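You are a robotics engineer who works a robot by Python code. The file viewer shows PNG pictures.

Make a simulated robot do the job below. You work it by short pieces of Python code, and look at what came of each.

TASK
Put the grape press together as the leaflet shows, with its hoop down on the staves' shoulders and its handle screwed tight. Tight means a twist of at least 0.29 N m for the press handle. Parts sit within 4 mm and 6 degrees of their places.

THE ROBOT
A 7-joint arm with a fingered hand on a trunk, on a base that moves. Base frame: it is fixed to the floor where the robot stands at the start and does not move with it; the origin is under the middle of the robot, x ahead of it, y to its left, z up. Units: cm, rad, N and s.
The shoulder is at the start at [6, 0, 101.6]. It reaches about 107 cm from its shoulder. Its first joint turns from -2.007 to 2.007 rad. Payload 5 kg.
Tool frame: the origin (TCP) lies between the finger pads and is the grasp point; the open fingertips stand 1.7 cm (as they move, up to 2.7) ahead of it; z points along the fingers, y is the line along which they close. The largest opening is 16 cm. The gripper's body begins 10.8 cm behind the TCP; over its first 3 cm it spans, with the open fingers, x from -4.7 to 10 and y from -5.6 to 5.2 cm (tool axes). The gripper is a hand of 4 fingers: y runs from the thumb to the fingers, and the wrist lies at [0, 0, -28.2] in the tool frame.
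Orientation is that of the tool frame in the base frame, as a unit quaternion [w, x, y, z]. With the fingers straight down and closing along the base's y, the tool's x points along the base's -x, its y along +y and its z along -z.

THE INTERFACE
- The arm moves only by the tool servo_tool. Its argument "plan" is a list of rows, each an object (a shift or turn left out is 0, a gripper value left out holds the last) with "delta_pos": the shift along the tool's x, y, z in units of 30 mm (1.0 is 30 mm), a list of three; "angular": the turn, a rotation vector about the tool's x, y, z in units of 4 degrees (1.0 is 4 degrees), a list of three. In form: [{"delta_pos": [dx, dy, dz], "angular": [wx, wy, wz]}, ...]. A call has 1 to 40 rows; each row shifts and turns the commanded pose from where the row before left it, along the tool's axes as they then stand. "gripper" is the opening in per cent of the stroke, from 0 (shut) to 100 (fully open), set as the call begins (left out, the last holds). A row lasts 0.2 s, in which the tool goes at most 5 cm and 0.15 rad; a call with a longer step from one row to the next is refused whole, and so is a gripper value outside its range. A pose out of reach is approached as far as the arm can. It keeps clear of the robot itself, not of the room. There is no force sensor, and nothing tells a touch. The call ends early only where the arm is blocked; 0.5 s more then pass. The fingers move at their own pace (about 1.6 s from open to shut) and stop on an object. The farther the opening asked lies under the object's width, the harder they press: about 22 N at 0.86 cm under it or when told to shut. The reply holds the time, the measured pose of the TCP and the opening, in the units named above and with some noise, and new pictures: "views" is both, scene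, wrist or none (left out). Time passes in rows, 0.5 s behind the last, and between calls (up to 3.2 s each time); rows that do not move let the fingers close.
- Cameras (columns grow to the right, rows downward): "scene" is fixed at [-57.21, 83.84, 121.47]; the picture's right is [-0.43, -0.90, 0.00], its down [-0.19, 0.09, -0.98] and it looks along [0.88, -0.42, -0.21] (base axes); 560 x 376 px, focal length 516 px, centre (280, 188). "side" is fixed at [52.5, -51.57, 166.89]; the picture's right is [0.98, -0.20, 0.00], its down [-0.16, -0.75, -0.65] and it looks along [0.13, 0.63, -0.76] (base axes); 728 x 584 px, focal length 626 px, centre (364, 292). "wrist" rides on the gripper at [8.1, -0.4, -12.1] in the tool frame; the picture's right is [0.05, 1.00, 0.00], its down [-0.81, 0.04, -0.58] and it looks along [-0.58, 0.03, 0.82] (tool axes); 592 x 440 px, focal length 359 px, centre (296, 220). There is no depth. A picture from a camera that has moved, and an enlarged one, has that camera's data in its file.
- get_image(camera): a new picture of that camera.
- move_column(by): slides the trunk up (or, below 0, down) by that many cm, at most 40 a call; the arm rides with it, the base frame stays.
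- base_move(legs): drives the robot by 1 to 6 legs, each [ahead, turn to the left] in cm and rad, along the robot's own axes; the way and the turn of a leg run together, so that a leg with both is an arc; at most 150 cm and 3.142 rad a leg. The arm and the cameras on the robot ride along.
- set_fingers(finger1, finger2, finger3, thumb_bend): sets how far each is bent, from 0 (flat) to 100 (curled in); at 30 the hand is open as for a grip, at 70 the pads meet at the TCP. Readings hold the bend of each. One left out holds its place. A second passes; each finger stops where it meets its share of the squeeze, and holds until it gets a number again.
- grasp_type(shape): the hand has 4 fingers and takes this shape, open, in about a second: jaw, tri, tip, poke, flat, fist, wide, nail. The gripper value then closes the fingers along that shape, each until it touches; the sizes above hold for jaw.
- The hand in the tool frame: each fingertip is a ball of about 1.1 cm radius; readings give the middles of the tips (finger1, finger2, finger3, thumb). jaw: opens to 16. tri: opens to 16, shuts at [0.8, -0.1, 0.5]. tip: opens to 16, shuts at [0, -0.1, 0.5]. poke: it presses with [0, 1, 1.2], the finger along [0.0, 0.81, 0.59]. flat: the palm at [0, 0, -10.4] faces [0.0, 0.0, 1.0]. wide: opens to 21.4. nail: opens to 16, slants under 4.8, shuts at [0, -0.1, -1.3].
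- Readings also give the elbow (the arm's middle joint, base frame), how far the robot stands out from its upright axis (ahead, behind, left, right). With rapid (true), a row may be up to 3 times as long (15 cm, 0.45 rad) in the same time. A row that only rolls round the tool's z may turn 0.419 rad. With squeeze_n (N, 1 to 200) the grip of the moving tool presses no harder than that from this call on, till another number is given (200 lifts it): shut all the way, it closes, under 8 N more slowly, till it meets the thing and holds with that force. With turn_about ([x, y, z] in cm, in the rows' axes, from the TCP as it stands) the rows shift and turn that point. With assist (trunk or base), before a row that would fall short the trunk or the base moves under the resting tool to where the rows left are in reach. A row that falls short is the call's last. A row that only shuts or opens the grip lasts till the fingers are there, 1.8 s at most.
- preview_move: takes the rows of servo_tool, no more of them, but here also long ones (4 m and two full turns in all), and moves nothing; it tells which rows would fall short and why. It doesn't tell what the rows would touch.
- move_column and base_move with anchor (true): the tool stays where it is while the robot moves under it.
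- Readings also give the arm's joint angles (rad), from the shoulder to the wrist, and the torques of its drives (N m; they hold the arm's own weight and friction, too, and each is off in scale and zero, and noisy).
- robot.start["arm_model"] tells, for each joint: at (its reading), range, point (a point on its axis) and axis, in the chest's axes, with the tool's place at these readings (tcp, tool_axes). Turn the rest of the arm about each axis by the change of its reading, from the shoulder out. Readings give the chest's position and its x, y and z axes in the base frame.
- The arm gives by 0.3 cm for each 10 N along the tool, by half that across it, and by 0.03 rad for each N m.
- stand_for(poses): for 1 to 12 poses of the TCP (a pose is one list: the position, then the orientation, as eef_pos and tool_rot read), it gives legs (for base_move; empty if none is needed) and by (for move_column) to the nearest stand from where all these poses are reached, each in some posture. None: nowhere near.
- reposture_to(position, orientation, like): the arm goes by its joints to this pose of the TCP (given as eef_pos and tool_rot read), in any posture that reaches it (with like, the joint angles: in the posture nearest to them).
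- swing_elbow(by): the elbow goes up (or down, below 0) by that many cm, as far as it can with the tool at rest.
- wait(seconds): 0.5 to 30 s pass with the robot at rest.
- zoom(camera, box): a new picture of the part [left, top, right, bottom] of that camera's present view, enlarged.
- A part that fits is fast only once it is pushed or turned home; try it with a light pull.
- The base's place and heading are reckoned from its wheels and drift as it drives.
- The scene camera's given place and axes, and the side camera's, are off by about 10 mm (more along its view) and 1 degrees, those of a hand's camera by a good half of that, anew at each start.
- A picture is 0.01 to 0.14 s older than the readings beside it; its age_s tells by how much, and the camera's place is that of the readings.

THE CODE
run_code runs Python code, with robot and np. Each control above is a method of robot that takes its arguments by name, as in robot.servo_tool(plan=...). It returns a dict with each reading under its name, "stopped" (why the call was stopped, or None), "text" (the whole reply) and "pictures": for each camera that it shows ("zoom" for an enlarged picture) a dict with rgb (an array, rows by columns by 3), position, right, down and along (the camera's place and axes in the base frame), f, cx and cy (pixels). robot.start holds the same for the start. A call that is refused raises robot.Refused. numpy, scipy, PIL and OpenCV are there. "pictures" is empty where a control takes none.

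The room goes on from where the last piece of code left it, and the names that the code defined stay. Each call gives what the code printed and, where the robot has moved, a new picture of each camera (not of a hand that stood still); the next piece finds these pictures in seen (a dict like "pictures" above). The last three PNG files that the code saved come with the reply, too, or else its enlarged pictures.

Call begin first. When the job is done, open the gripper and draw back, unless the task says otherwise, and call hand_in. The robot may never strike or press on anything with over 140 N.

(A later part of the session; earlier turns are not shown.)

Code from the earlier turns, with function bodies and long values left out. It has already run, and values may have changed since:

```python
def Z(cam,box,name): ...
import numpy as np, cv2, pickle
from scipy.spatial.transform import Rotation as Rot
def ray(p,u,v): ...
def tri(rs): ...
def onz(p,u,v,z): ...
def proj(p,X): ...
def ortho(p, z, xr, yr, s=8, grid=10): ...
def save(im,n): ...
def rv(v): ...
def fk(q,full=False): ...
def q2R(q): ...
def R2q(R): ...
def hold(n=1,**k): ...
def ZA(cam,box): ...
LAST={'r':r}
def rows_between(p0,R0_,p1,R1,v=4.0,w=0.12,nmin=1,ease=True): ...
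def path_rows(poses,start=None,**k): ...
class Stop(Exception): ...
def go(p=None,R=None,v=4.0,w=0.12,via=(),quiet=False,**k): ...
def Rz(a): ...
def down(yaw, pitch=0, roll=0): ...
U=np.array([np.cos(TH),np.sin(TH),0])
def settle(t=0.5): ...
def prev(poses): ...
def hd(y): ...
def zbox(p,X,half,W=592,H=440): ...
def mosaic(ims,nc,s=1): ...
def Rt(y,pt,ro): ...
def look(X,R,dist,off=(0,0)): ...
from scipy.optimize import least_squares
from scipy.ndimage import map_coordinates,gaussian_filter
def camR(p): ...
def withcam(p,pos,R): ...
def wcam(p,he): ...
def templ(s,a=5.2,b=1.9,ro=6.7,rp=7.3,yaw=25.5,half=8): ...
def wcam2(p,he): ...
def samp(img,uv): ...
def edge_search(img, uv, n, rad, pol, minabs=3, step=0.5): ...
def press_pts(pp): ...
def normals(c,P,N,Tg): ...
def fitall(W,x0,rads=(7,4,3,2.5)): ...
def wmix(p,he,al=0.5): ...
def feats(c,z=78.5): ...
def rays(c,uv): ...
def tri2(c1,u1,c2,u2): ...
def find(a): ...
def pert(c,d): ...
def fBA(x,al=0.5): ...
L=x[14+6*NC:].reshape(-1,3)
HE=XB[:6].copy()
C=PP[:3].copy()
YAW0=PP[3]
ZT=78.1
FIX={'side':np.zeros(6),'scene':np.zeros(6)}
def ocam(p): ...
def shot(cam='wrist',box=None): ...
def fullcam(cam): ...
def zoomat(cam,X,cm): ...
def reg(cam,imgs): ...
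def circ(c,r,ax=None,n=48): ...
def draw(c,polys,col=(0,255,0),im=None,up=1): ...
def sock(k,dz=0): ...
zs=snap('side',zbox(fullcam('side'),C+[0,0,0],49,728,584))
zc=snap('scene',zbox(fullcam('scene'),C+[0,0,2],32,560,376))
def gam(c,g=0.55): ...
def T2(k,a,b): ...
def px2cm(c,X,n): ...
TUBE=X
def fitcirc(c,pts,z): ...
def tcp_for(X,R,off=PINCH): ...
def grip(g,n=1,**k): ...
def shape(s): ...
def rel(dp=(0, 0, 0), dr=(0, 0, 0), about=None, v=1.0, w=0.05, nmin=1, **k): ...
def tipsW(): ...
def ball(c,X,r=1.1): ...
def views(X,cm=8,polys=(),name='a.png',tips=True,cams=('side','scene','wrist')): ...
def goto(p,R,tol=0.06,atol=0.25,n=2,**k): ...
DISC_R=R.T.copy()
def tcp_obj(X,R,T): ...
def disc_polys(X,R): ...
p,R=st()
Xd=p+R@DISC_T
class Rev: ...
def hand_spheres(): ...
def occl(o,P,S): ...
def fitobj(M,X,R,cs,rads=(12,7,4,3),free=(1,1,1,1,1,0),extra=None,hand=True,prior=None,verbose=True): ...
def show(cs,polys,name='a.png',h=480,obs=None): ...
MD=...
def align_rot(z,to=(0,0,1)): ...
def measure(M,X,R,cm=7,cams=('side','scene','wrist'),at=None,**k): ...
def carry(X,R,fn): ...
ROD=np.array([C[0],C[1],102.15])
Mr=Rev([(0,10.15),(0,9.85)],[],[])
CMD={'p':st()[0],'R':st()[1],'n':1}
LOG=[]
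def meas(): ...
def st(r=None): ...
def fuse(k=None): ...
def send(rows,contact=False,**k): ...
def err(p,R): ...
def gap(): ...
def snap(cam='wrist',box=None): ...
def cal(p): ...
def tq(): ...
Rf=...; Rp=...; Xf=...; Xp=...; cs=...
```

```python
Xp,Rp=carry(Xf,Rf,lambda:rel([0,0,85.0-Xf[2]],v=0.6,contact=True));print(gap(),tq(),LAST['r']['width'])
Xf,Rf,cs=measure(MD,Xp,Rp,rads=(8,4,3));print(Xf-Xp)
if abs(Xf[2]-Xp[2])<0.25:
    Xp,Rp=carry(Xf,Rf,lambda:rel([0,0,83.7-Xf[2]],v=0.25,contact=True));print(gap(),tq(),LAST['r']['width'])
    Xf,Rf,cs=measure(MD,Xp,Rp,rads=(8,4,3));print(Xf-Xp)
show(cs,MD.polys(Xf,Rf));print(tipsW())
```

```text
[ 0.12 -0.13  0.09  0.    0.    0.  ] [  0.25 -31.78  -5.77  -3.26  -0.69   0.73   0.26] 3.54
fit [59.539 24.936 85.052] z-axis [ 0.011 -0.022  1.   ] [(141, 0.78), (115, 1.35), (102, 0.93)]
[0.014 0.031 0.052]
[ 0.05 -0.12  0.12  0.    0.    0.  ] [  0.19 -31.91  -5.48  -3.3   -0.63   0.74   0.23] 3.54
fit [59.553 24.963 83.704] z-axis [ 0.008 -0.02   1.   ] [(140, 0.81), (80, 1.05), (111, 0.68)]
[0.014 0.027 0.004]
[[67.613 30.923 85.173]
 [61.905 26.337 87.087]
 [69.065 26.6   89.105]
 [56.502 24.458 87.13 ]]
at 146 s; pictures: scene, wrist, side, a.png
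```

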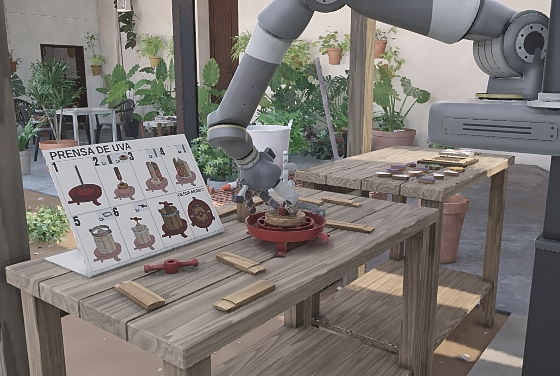

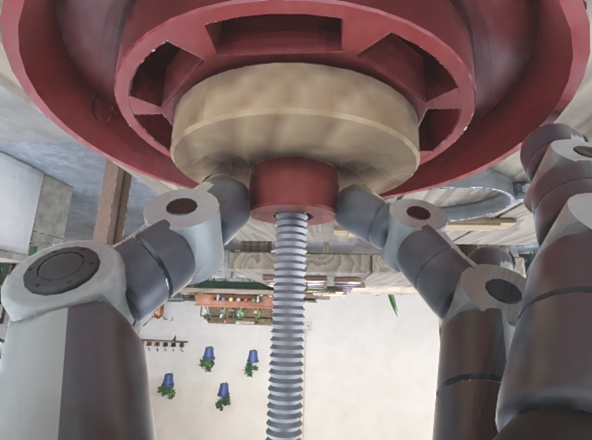

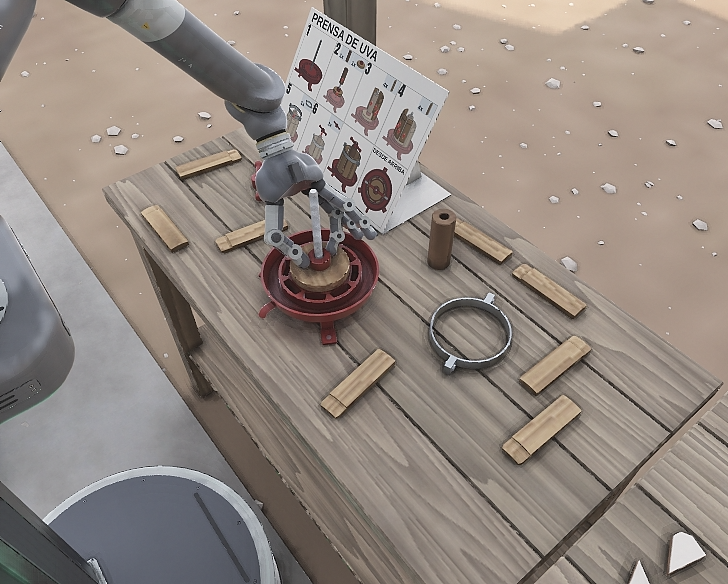

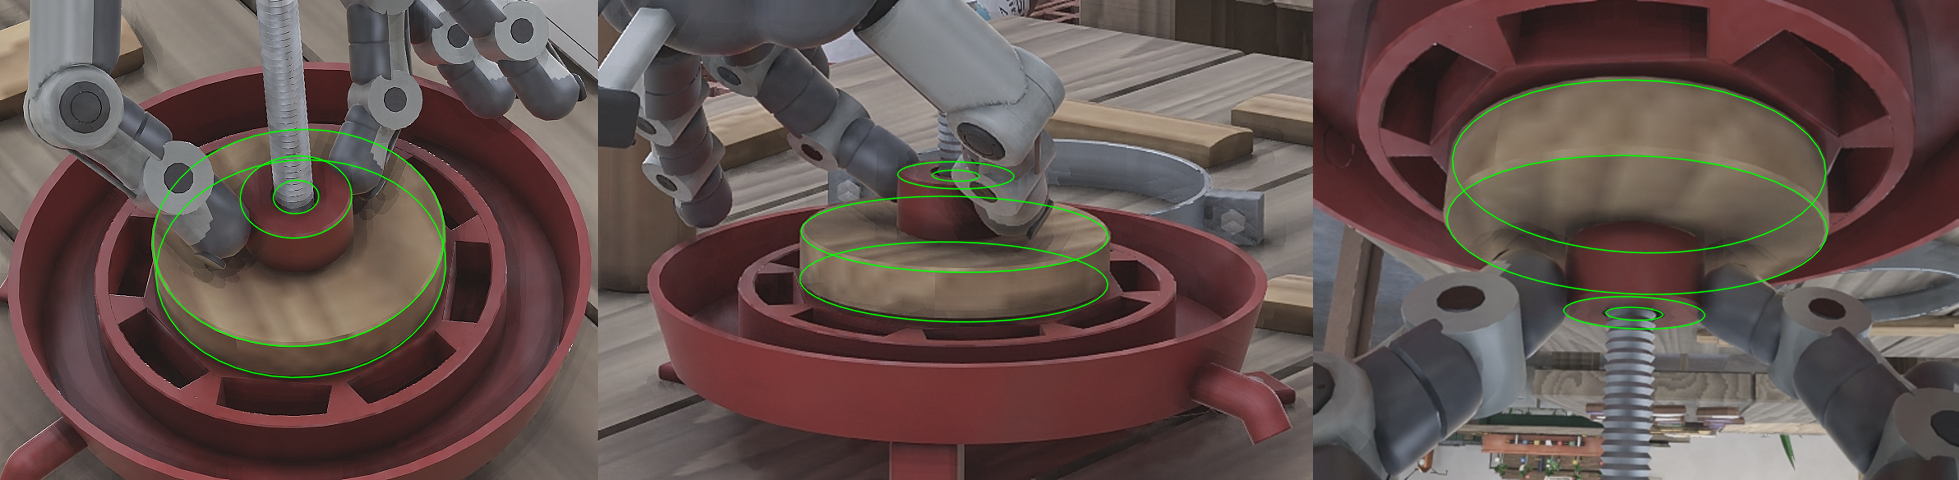

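```python
grip(42,contact=True);p,R=st()
go(p-R[:,2]*7,R,v=1.5,quiet=True);p,R=st();go(p-R[:,2]*10+[0,0,8],R,quiet=True)
Rt_=down(-200);pt=tcp_for([TUBE[0],TUBE[1],88.3],Rt_)
P=[([58,25,113],down(-100,10)),([72,18,112],down(-170)),(pt+[0,0,8],Rt_)]
print(prev(P+[(pt,Rt_)])['text'])
go(*P[-1],via=P[:-1]);print(gap())
Xf,Rf,cs=measure(MD,C,np.eye(3),rads=(8,4,3),cams=('side','scene'));print(Xf-C)
show(cs,MD.polys(Xf,Rf))
```

```text
every row is in reach
fingertips at the last pose, as now bent (base frame): [[81.2, 14.2, 90.4], [81.1, 22.9, 88.1], [75.6, 16.4, 90.3], [84.2, 31.3, 88.4]]
at [82.63 27.09 96.74] err [0.008 0.005 0.01 ] [-0.47 -0.03 -0.15] q [-0.35  1.26 -0.86  0.96  0.45  1.46  1.58] w 6.61 cz 126.67
[ 0.01  0.    0.01 -0.35 -0.02 -0.11]
fit [59.554 24.852 83.714] z-axis [-0.012 -0.002  1.   ] [(159, 0.9), (141, 0.56)]
[ 0.04  -0.007 -0.011]
at 158 s; pictures: scene, wrist, side, a.png
```

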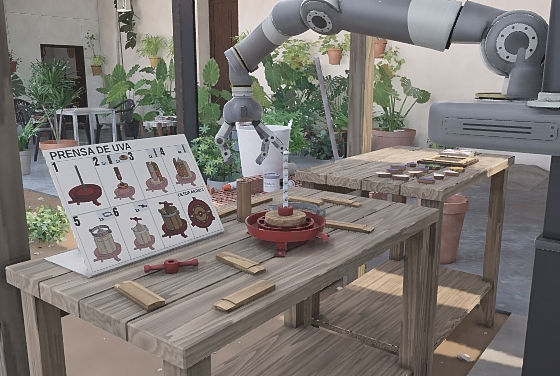

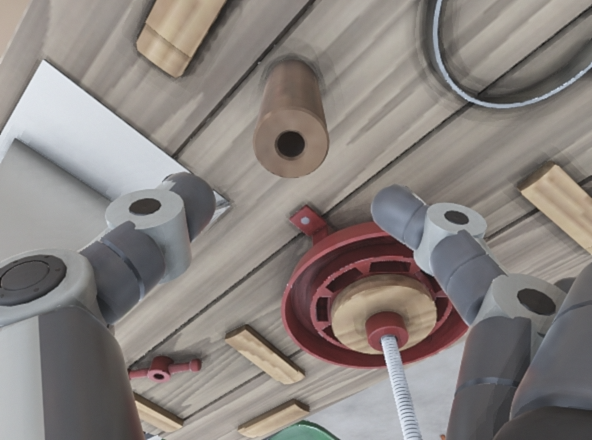

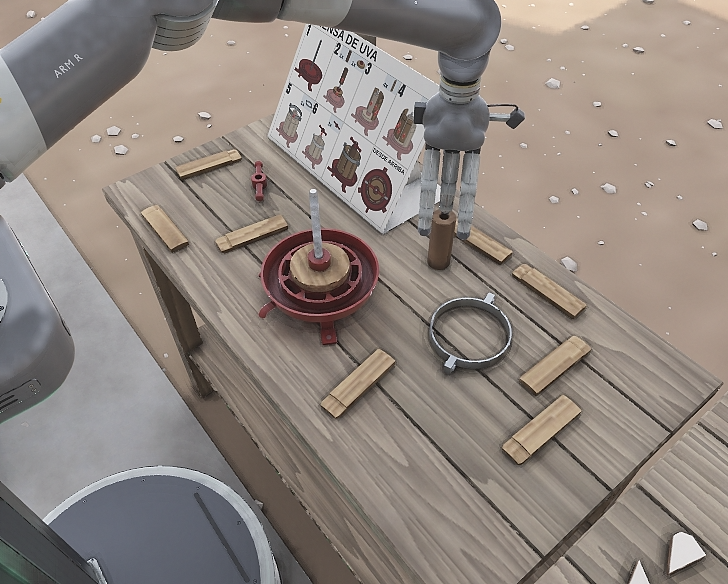

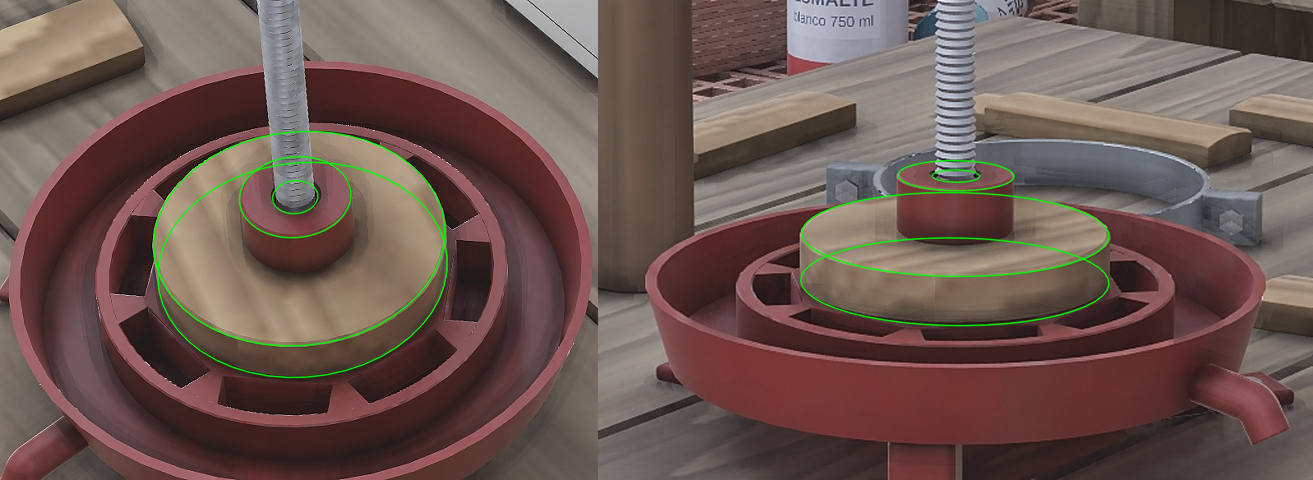

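```python
MT=Rev([(0.1,2.13),(11.95,2.08),(11.9,0.8)],[(2.15,0.3,11.7)],[(0.8,2.15,0,12)])
Xt=np.array([TUBE[0],TUBE[1],ZT])
pt=tcp_for([TUBE[0],TUBE[1],87.8],Rt_);go(pt,Rt_,v=1.5)
r=grip(20,squeeze_n=15,contact=True);r=settle(1);print(r['width'],r['fingertips'])
def mv_obj(X,R,Xn,Rtool,via=(),**k):
    p,R0_=st();T=R0_.T@(X-p);go(np.array(Xn)-Rtool@T,Rtool,via=via,**k);return np.array(Xn,float),Rtool@R0_.T@R
Xp,Rp=carry(Xt,np.eye(3),lambda:rel([0,0,4],v=1))
Xp,Rp=mv_obj(Xp,Rp,[C[0],C[1],104],down(-154),via=[([78,24,114],down(-190)),([64,25,116],down(-160))],v=3);settle()
Xf,Rf,cs=measure(MT,Xp,Rp,cm=8,at=Xp+[0,0,5]);print(Xf-Xp)
show(cs,MT.polys(Xf,Rf)+[circ(ROD,0.5)],obs=fitobj.obs)
```

```text
at [82.79 26.98 88.2 ] err [ 0.168 -0.105 -0.03 ] [-0.49 -0.15 -0.04] q [-0.33  1.4  -0.84  0.92  0.56  1.34  1.61] w 6.61 cz 126.81
3.92 [[3.04, 9.66, 0.41], [-0.02, 2.89, 0.63], [-2.95, 9.74, 0.44], [-0.01, -3.2, 0.39]]
at [ 59.57  24.48 114.07] err [-0.078 -0.218 -0.054] [0.   0.   0.24] q [-0.86  0.5  -0.92  1.84  0.13  1.21  0.98] w 3.88 cz 126.71
fit [ 59.402  24.964 103.994] z-axis [ 0.02  -0.034  0.999] [(70, 0.24), (98, 0.72), (135, 0.88)]
[-0.112  0.105 -0.006]
at 169 s; pictures: scene, wrist, side, a.png
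```

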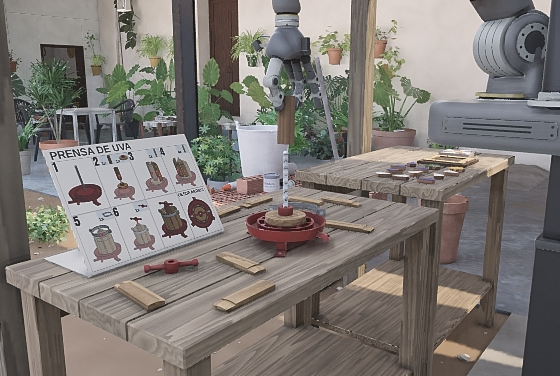

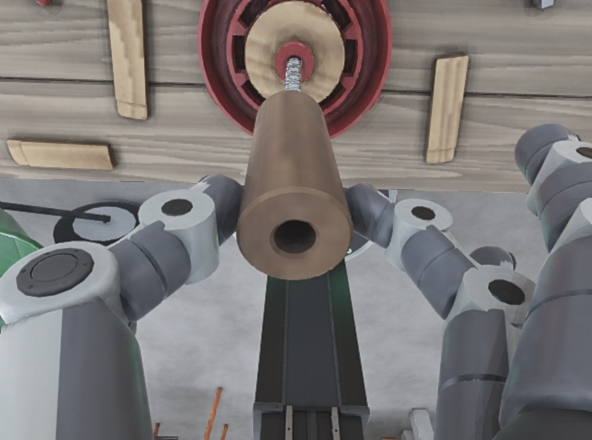

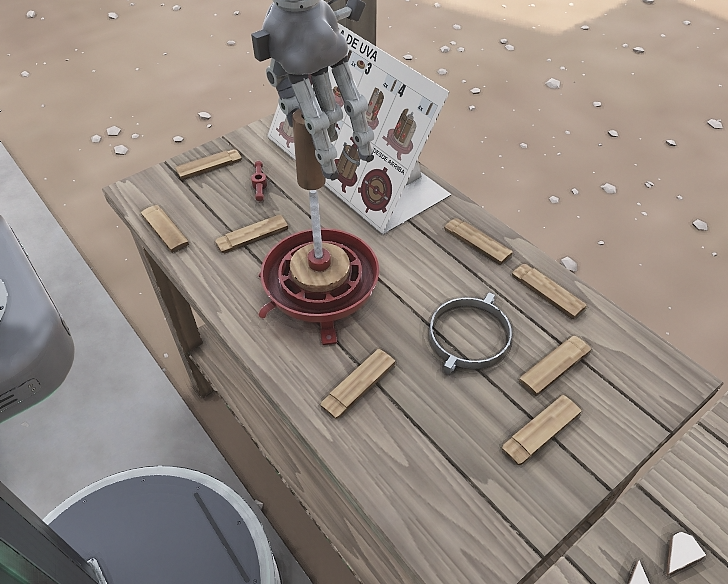

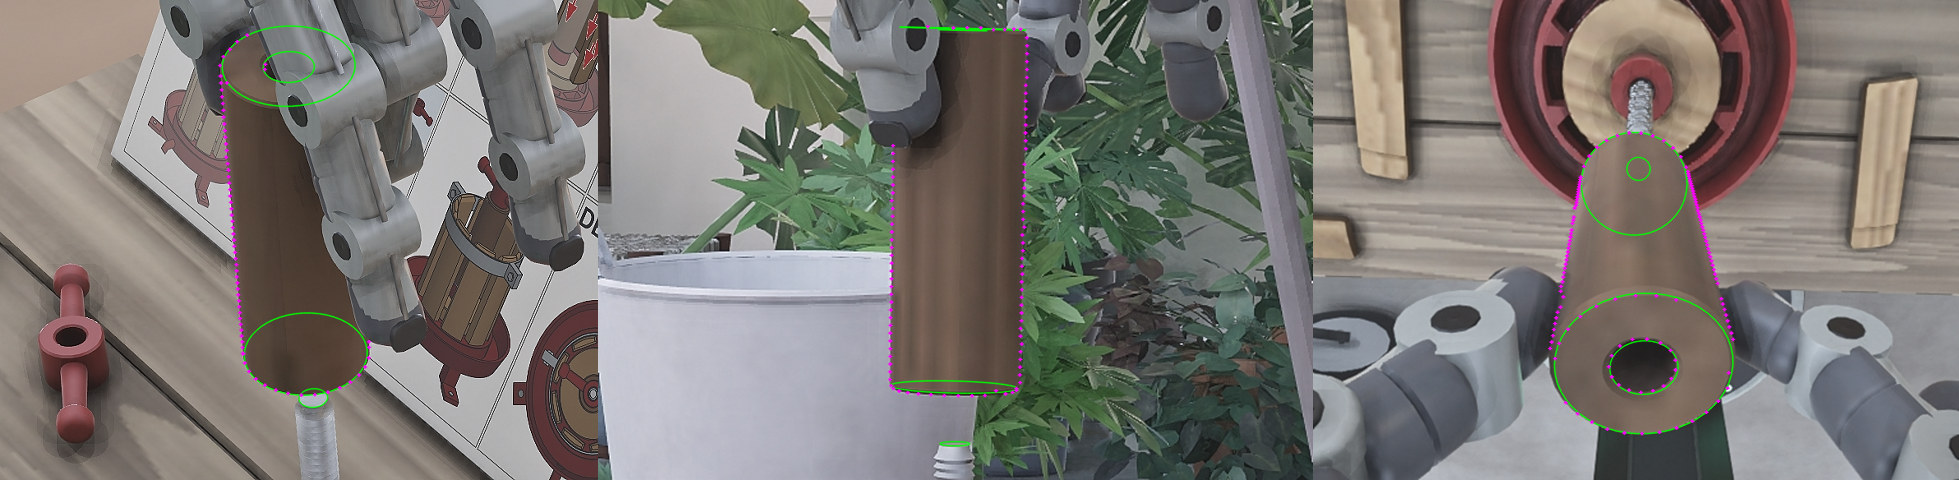

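```python
for it in range(2):
    tgt=np.r_[C[:2],102.7]
    Xp,Rp=carry(Xf,Rf,lambda:(rel(tgt-Xf,align_rot(Rf[:,2]),about=Xf),settle()))
    Xf,Rf,cs=measure(MT,Xp,Rp,cm=8,at=Xp+[0,0,5],rads=(6,4,3));print('meas',Xf-tgt)
ok=np.hypot(*(Xf-C)[:2])<0.12
for z,v in ((101,0.25),(96,0.5),(89,0.7)):
    if not ok: break
    Xp,Rp=carry(Xf,Rf,lambda:rel([0,0,z-Xf[2]],v=v,contact=True));print(gap(),tq(),LAST['r']['width'])
    Xf,Rf,cs=measure(MT,Xp,Rp,cm=8,at=Xp+[0,0,5],rads=(8,4,3));print(Xf-Xp);ok=abs(Xf[2]-Xp[2])<0.25
show(cs,MT.polys(Xf,Rf))
```

```text
fit [ 59.52   24.893 102.772] z-axis [-0.001 -0.001  1.   ] [(67, 0.29), (98, 0.81), (137, 1.1)]
meas [0.006 0.034 0.072]
fit [ 59.523  24.878 102.696] z-axis [0.    0.001 1.   ] [(64, 0.35), (99, 0.87), (140, 0.7)]
meas [ 0.009  0.019 -0.004]
[-0.05 -0.03 -0.07  0.24 -0.1   0.16] [  0.79 -21.46  -3.69  -6.72   0.06  -0.16   0.15] 3.88
fit [ 59.537  24.904 101.017] z-axis [-0.    -0.002  1.   ] [(64, 0.27), (94, 0.56), (144, 1.06)]
[0.014 0.026 0.017]
[-0.12  0.07  0.03  0.24 -0.1   0.16] [  0.81 -23.47  -4.43  -5.79   0.06  -0.25   0.12] 3.88
fit [59.494 24.884 95.981] z-axis [-0. -0.  1.] [(62, 0.23), (101, 0.73), (143, 0.92)]
[-0.043 -0.02  -0.019]
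[ 0.01  0.05 -0.06  0.24 -0.1   0.16] [  0.68 -26.06  -5.04  -4.98   0.01  -0.29   0.15] 3.88
fit [59.49  24.869 88.95 ] z-axis [0.002 0.005 1.   ] [(55, 0.36), (92, 0.28), (130, 1.28)]
[-0.003 -0.015 -0.05 ]
at 178 s; pictures: scene, wrist, side, a.png
```

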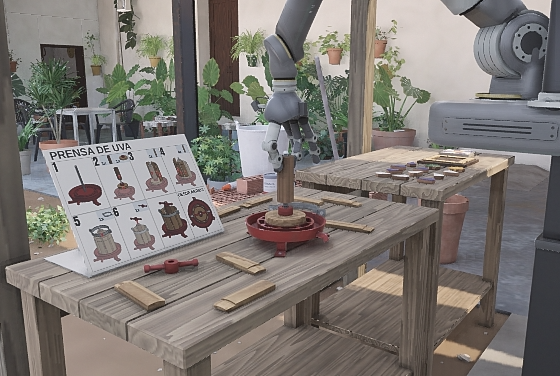

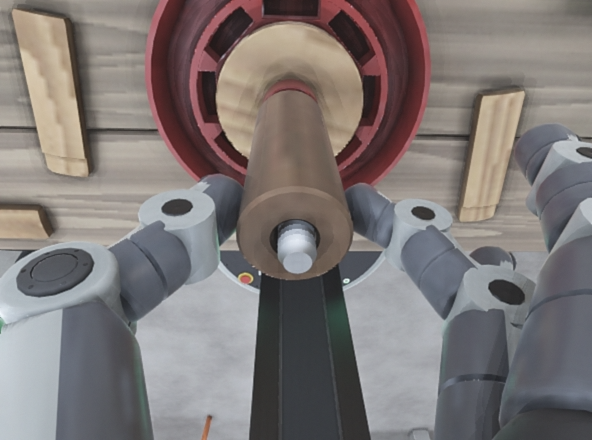

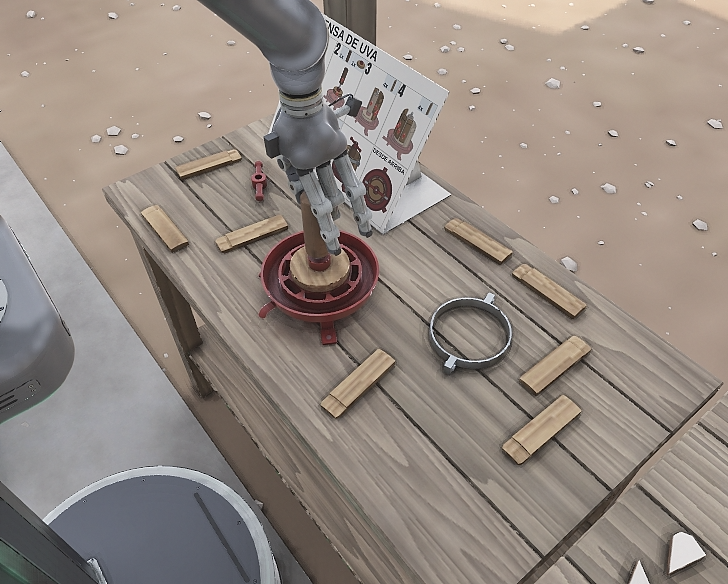

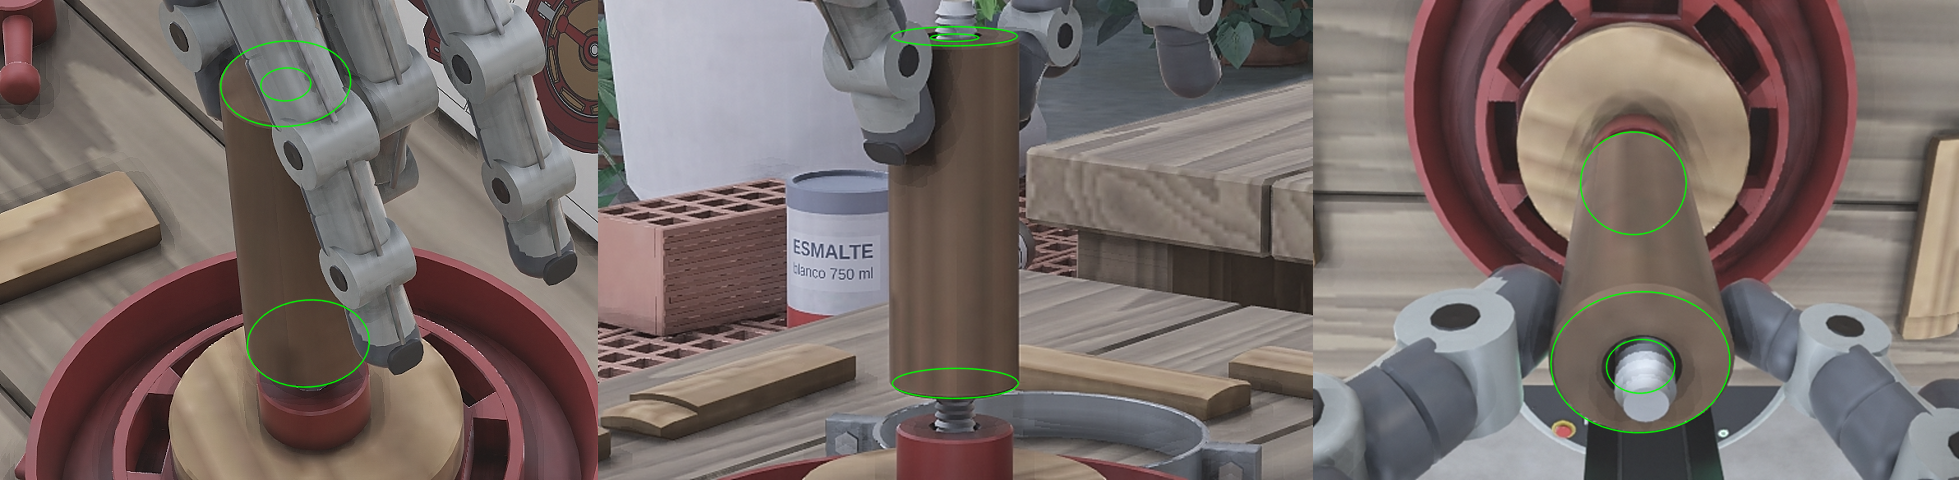

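```python
rel([0,0,87.5-Xf[2]],v=0.3,contact=True);grip(42,contact=True);rel([0,0,12],v=2)
go([55,25,113],down(50),via=[([57,24,113],down(-50))]);settle()
Xf,Rf,cs=measure(MT,np.r_[C[:2],87.5],np.eye(3),cm=8,at=np.r_[C[:2],93],rads=(8,4,3),cams=('side','scene'));print(Xf-C)
# leaflet plane from landmarks
Ll=L[(L[:,2]>80.5)&(L@U>78)];c0=Ll.mean(0);n_=np.linalg.svd(Ll-c0)[2][2]
for _ in range(3):
    k=abs((Ll-c0)@n_)<0.2;c0=Ll[k].mean(0);n_=np.linalg.svd(Ll[k]-c0)[2][2]
n_*=np.sign(n_[2]);ex=np.cross([0,0,1],n_);ex/=np.linalg.norm(ex);ey=np.cross(n_,ex);print(c0,n_,ex,ey,((Ll[k]-c0)@ex).min(),((Ll[k]-c0)@ex).max(),((Ll[k]-c0)@ey).min(),((Ll[k]-c0)@ey).max())
def rect(c,x0,x1,y0,y1,s=45):
    a,b=np.meshgrid(np.arange(x0,x1,1/s),np.arange(y1,y0,-1/s));uv=proj(c,c0+a[...,None]*ex+b[...,None]*ey).astype(np.float32)
    return cv2.remap(c['rgb'],uv[...,0]-.5,uv[...,1]-.5,cv2.INTER_CUBIC)
save(rect(shot('wrist'),-30,22,-14,22,20),'a.png')
```

```text
at [ 55.04  24.96 112.98] err [ 0.04 -0.04 -0.02] [-0.16 -0.2  -0.1 ] q [-0.32  0.28 -0.14  1.97 -0.23  1.04 -2.13] w 6.64 cz 126.63
fit [59.591 24.883 87.555] z-axis [0.003 0.005 1.   ] [(126, 0.73), (121, 0.77)]
[0.077 0.024 3.831]
[72.982 49.136 87.496] [-0.772 -0.393  0.5  ] [ 0.454 -0.891  0.   ] [0.445 0.227 0.866] -22.47904450001365 10.259617072166408 -8.100494795421776 12.64270278988191
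at 192 s; pictures: scene, wrist, side, a.png
```

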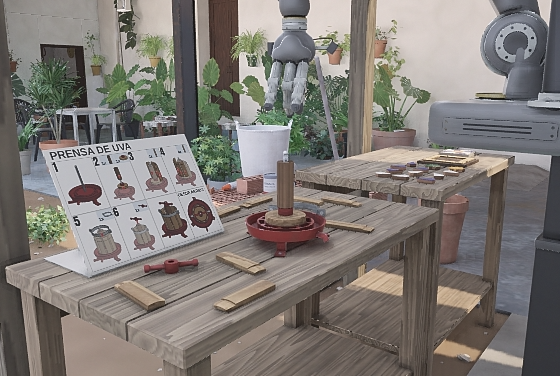

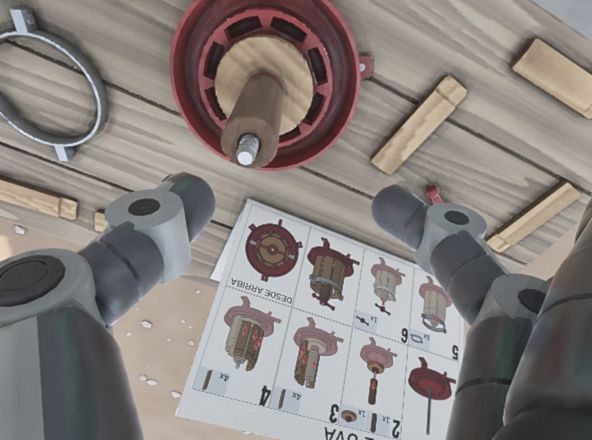

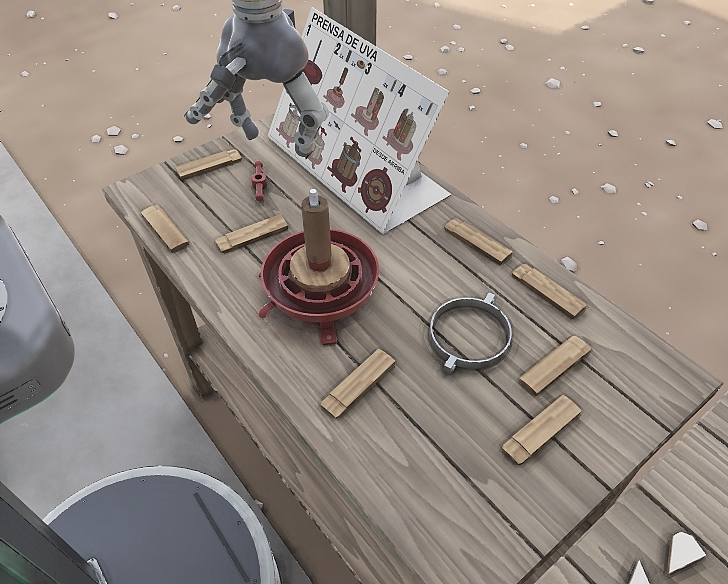

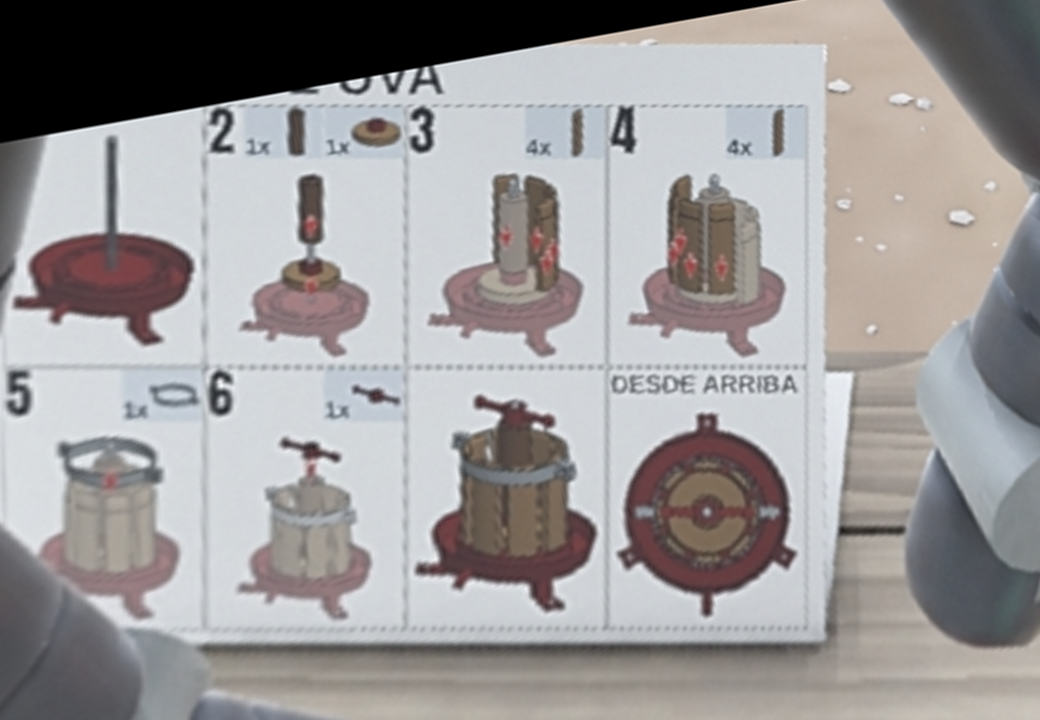

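```python
def lp(a,b): return c0+a*ex+b*ey
ims=[]
for a,b in ((-4.6,9.5),(5.3,9.5),(5.3,-3.3),(-4.6,-3.3)):
    c=zoomat('wrist',lp(a,b),6);ims.append(rect(c,a-5,a+5,b-6,b+6,45))
save(np.hstack(ims),'a.png')
```

```text
at 192 s; pictures: a.png
```

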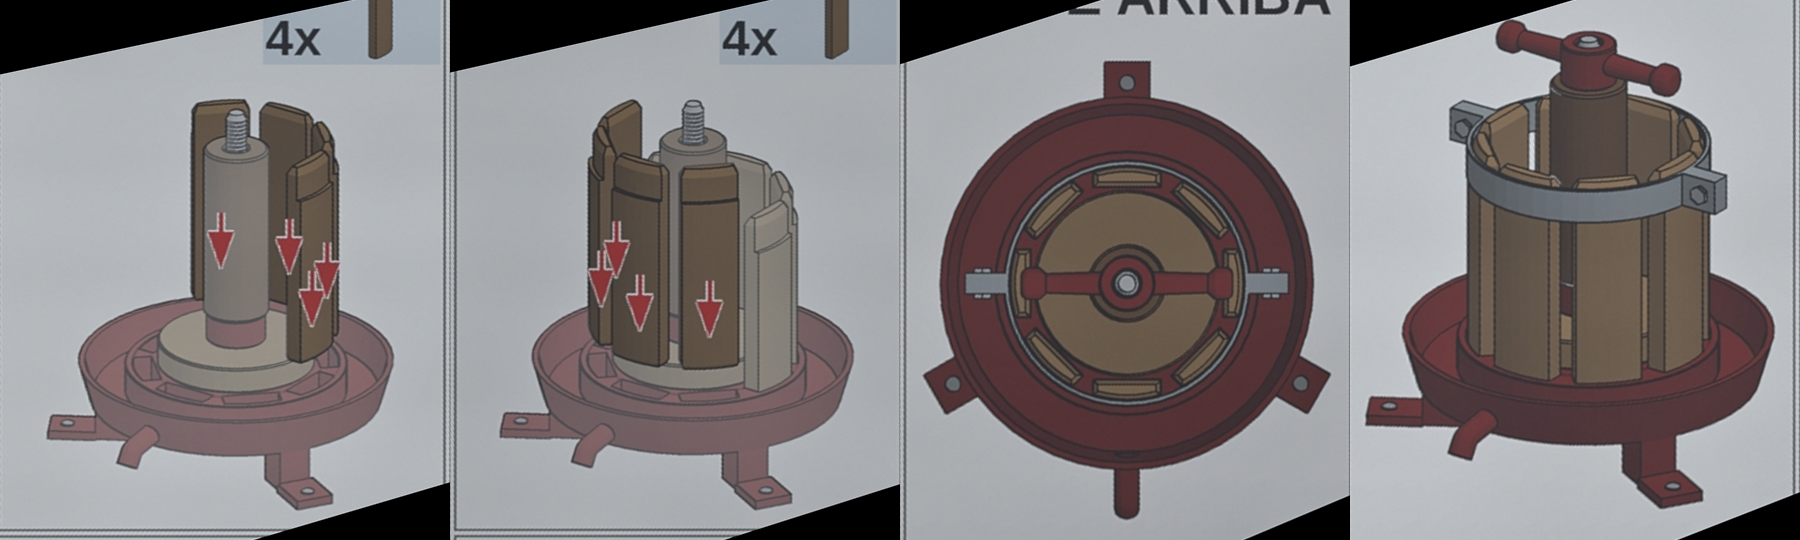

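```python
class Stave:
    def __init__(s,w=1.86,t=1.40,L=14.3,Ls=12.0,tt=1.10,ch=0.3,cz=0.6,cf=0.08):
        s.w,s.t,s.L,s.Ls,s.tt,s.ch,s.cz,s.cf=w,t,L,Ls,tt,ch,cz,cf
    def xo(s,y,t): return np.sqrt((5.46+t)**2-np.asarray(y)**2)-5.46
    def inside(s,P):
        x,y,z=P[...,0],P[...,1],P[...,2];e=0.025
        c=np.clip((z-(s.L-s.cz))/s.cz,0,1)*s.ch+np.clip(1-z/s.cf,0,1)*s.cf
        t=np.where(z<s.Ls-e,s.t,s.tt)-c
        return (x>e)&(abs(y)<s.w-c-e)&(z>e)&(z<s.L-e)&(np.hypot(x+5.46,y)<5.46+t-e)
    def curves(s):
        w,L,Ls=s.w,s.L,s.Ls;cv=[];f=s.cf
        def arc(t,w_,z): y=np.linspace(-w_,w_,9);return np.c_[s.xo(y,t),y,0*y+z]
        for g in(-1,1):
            te=s.xo(w,s.t);tt=s.xo(w,s.tt);tc=s.xo(w-s.ch,s.tt-s.ch)
            cv+=[[[0,g*w,f],[0,g*w,L-s.cz]],[[te,g*w,f],[te,g*w,Ls]],[[tt,g*w,Ls],[tt,g*w,L-s.cz]],[[0,g*(w-f/2),f/2],[te-f/2,g*(w-f/2),f/2]],
                 [[0,g*w,L-s.cz],[0,g*(w-s.ch),L]],[[0,g*(w-s.ch),L],[tc,g*(w-s.ch),L]],[[tt,g*w,L-s.cz],[tc,g*(w-s.ch),L]]]
        cv+=[[[f/2,-w+f,f/2],[f/2,w-f,f/2]],arc(s.t-f/2,w-f,f/2),arc(s.t,w,Ls),[[0,-w+s.ch,L],[0,w-s.ch,L]],arc(s.tt-s.ch,w-s.ch,L)]
        return [np.array(c,float) for c in cv]
    NS=[40,36,6,5,2,3,2]*2+[16,16,14,12,12]
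    def pts(s,o):
        P=[];T=[]
        for c,n in zip(s.curves(),s.NS):
            d=np.r_[0,np.cumsum(np.linalg.norm(np.diff(c,axis=0),axis=1))];u=(np.arange(n)+0.8)/(n+0.6)*d[-1]
            F=lambda u:np.stack([np.interp(u,d,c[:,k]) for k in range(3)],1)
            P.append(F(u));t=F(u+.01)-F(u-.01);T.append(t/np.linalg.norm(t,axis=1)[:,None])
        if o is not None:
            oc=np.array([o[0]+5.46,o[1]]);r=5.46+s.t;dd=np.linalg.norm(oc)
            if dd>r:
                for sg in(-1,1):
                    a=np.arctan2(oc[1],oc[0])+sg*np.arccos(r/dd)
                    if np.cos(a)>0 and abs(r*np.sin(a))<s.w-0.2:
                        z=np.linspace(0.3,s.Ls-0.3,30);P.append(np.c_[0*z+r*np.cos(a)-5.46,0*z+r*np.sin(a),z]);T.append(np.tile([0,0,1.],(30,1)))
        return np.vstack(P),np.vstack(T)
    def polys(s,X,R): return [X+c@R.T for c in s.curves()]
MS=Stave()
def lying(foot,top):
    z=np.r_[np.array(top[:2],float)-np.array(foot[:2],float),0];z/=np.linalg.norm(z);x=np.array([0,0,1.]);R=np.c_[x,np.cross(z,x),z]
    mid=np.r_[(np.array(top[:2],float)+np.array(foot[:2],float))/2,ZT];return mid-z*7.15,R
so=shot('side');save(ortho(so,79.25,(20,112),(-20,75),10,10),'a.png')
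```

```text
at 192 s; pictures: a.png
```

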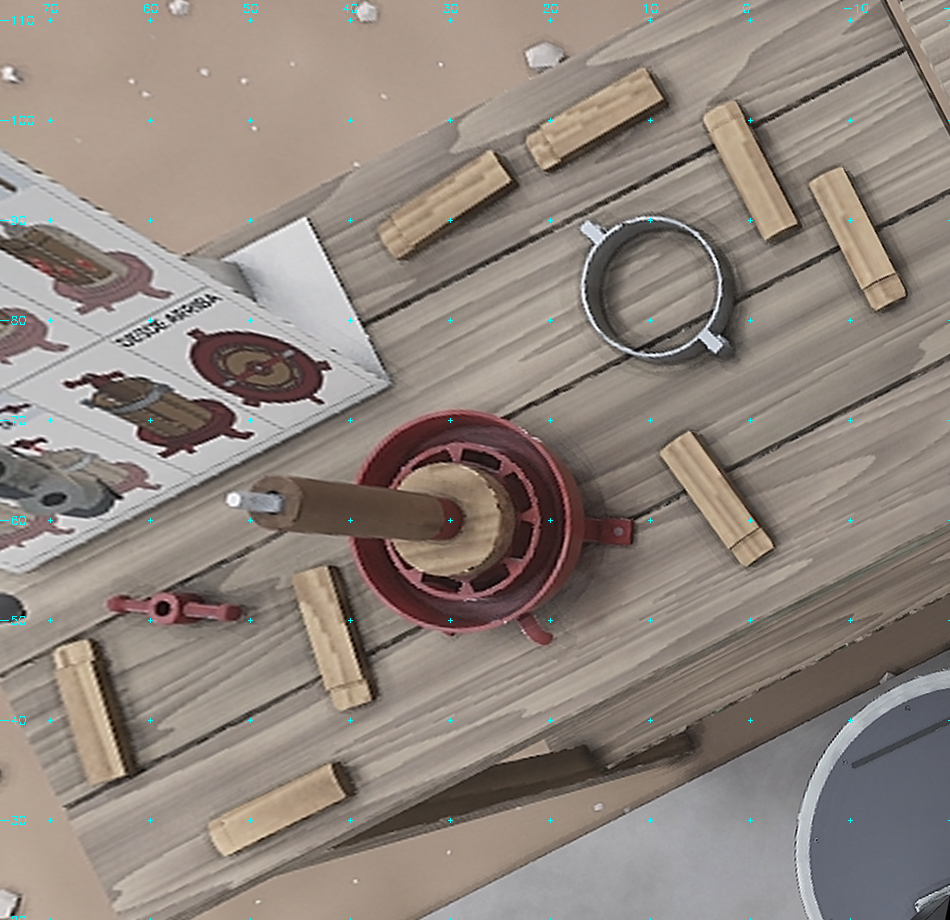

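```python
def mp(u,v): return (112-v/10,75-u/10)
ENDS={'A':((106,779),(74,641)),'B':((338,778),(213,840)),'C':((311,569),(352,707)),'D':((675,441),(759,556)),'E':((825,172),(886,303)),'F':((781,234),(719,104)),'G':((652,84),(531,154)),'H':((502,166),(385,243))}
ST={};SCS={};ims=[]
for k,(a,b) in ENDS.items():
    X,R=lying(mp(*a),mp(*b));mid=X+R[:,2]*7+[0,0,.7]
    cs=[zoomat('side',mid,7)]+([zoomat('scene',mid,5)] if k in 'ABCDE' else [])
    X,R=fitobj(MS,X,R,cs,rads=(10,6,4,3),free=(0,1,1,1,0,0));ST[k]=(X,R);SCS[k]=(cs,fitobj.obs)
    ims.append(draw(cs[0],MS.polys(X,R)))
save(mosaic(ims,4,0.65),'a.png')
```

```text
fit [33.977 64.309 78.1  ] z-axis [0.957 0.292 0.   ] [(177, 0.17), (173, 0.73)]
fit [34.093 41.181 78.1  ] z-axis [-0.434  0.901  0.   ] [(163, 1.29), (181, 0.51)]
fit [55.064 44.17  78.1  ] z-axis [-0.955 -0.297  0.   ] [(187, 0.28), (171, 0.91)]
fit [67.975  7.647 78.1  ] z-axis [-0.811 -0.585  0.   ] [(165, 0.9), (171, 1.16)]
fit [94.663 -7.451 78.1  ] z-axis [-0.893 -0.45   0.   ] [(134, 0.34), (179, 0.93)]
fit [88.893 -3.073 78.1  ] z-axis [0.889 0.458 0.   ] [(190, 0.42)]
fit [103.791   9.652  78.1  ] z-axis [-0.498  0.867  0.   ] [(194, 0.38)]
fit [95.608 24.937 78.1  ] z-axis [-0.552  0.834  0.   ] [(199, 0.78)]
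at 192 s; pictures: a.png
```

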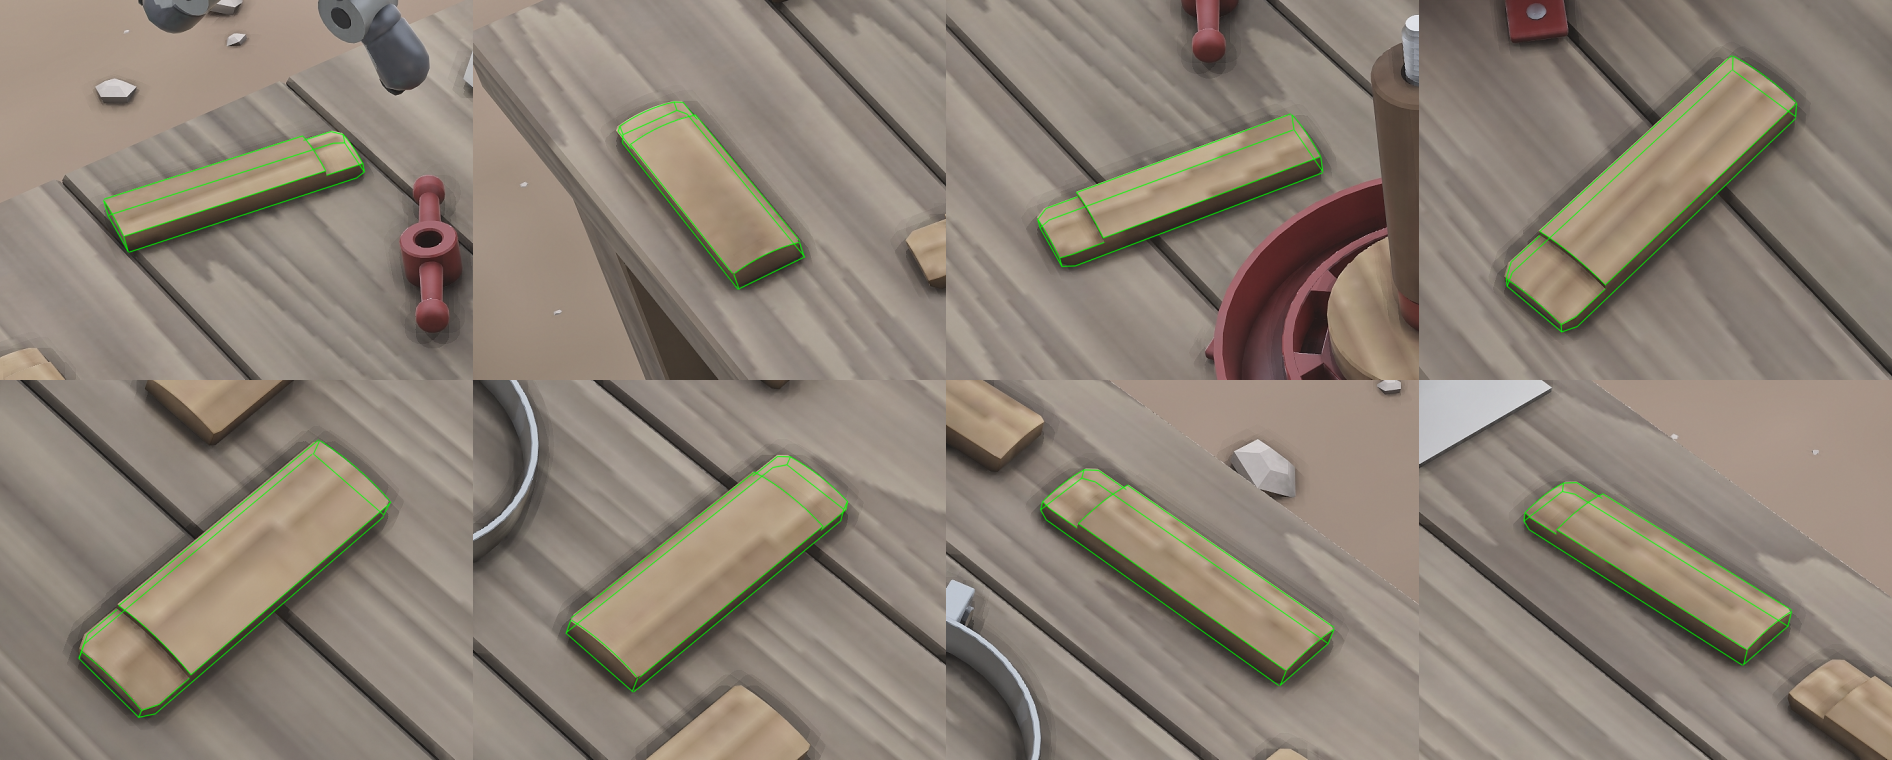

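```python
U=hd(YAW0);V=hd(YAW0+90)
def uv3(u,v,z): return U*u+V*v+[0,0,z]
def touv(X): return np.array([X@U,X@V,X[2]])
ims=[]
for v in (-50,-42,-34):
    c=zoomat('side',uv3(43,v,78.1),6);ims.append(draw(c,[np.array([uv3(u,v-4,78.1),uv3(u,v+4,78.1)]) for u in (42,43,44,45,46)]))
save(mosaic(ims,3,0.8),'a.png')
print('shoulder',touv(np.array([16.5,-3.1,126.6])))
for k,(X,R) in ST.items(): print(k,touv(X+R[:,2]*7.15),np.degrees(np.arctan2(R[1,2],R[0,2])))
YS=YAW0-180
for vs in (-42,-36):
    P=[(uv3(55,-25,100),down(-40)),(uv3(47,vs,90),down(YS)),(uv3(47,vs,80),down(YS)),(uv3(47,vs,88),down(YS)),(uv3(36,vs,86),down(YS,-45)),(uv3(35,vs,79),down(YS,-90)),(uv3(40,vs,78.6),down(YS,-90)),(uv3(44,vs,90),down(YS,-50)),(uv3(50,vs,100),down(YS,0))]
    print(prev(P)['text'])
```

```text
shoulder [ 13.289 -10.26  126.6  ]
A [66.531 40.593 78.1  ] 16.95712935715366
B [49.247 28.337 78.1  ] 115.7242716426473
C [62.075 15.529 78.1  ] -162.6946047661937
D [ 56.959 -25.167  78.1  ] -144.2195369001436
E [ 73.788 -49.624  78.1  ] -153.23220659331096
F [ 84.937 -43.11   78.1  ] 27.22866331917087
G [ 96.488 -31.429  78.1  ] 119.8505224002894
H [ 95.695 -14.132  78.1  ] 123.47531273847677
every row is in reach
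fingertips at the last pose, as now bent (base frame): [[71.7, -24.3, 101.1], [65.5, -18.7, 99.3], [66.4, -27.0, 101.2], [61.4, -10.7, 99.5]]
every row is in reach
fingertips at the last pose, as now bent (base frame): [[69.0, -19.0, 101.1], [62.8, -13.4, 99.3], [63.7, -21.7, 101.2], [58.7, -5.4, 99.5]]
at 192 s; pictures: scene, wrist, side, a.png
```

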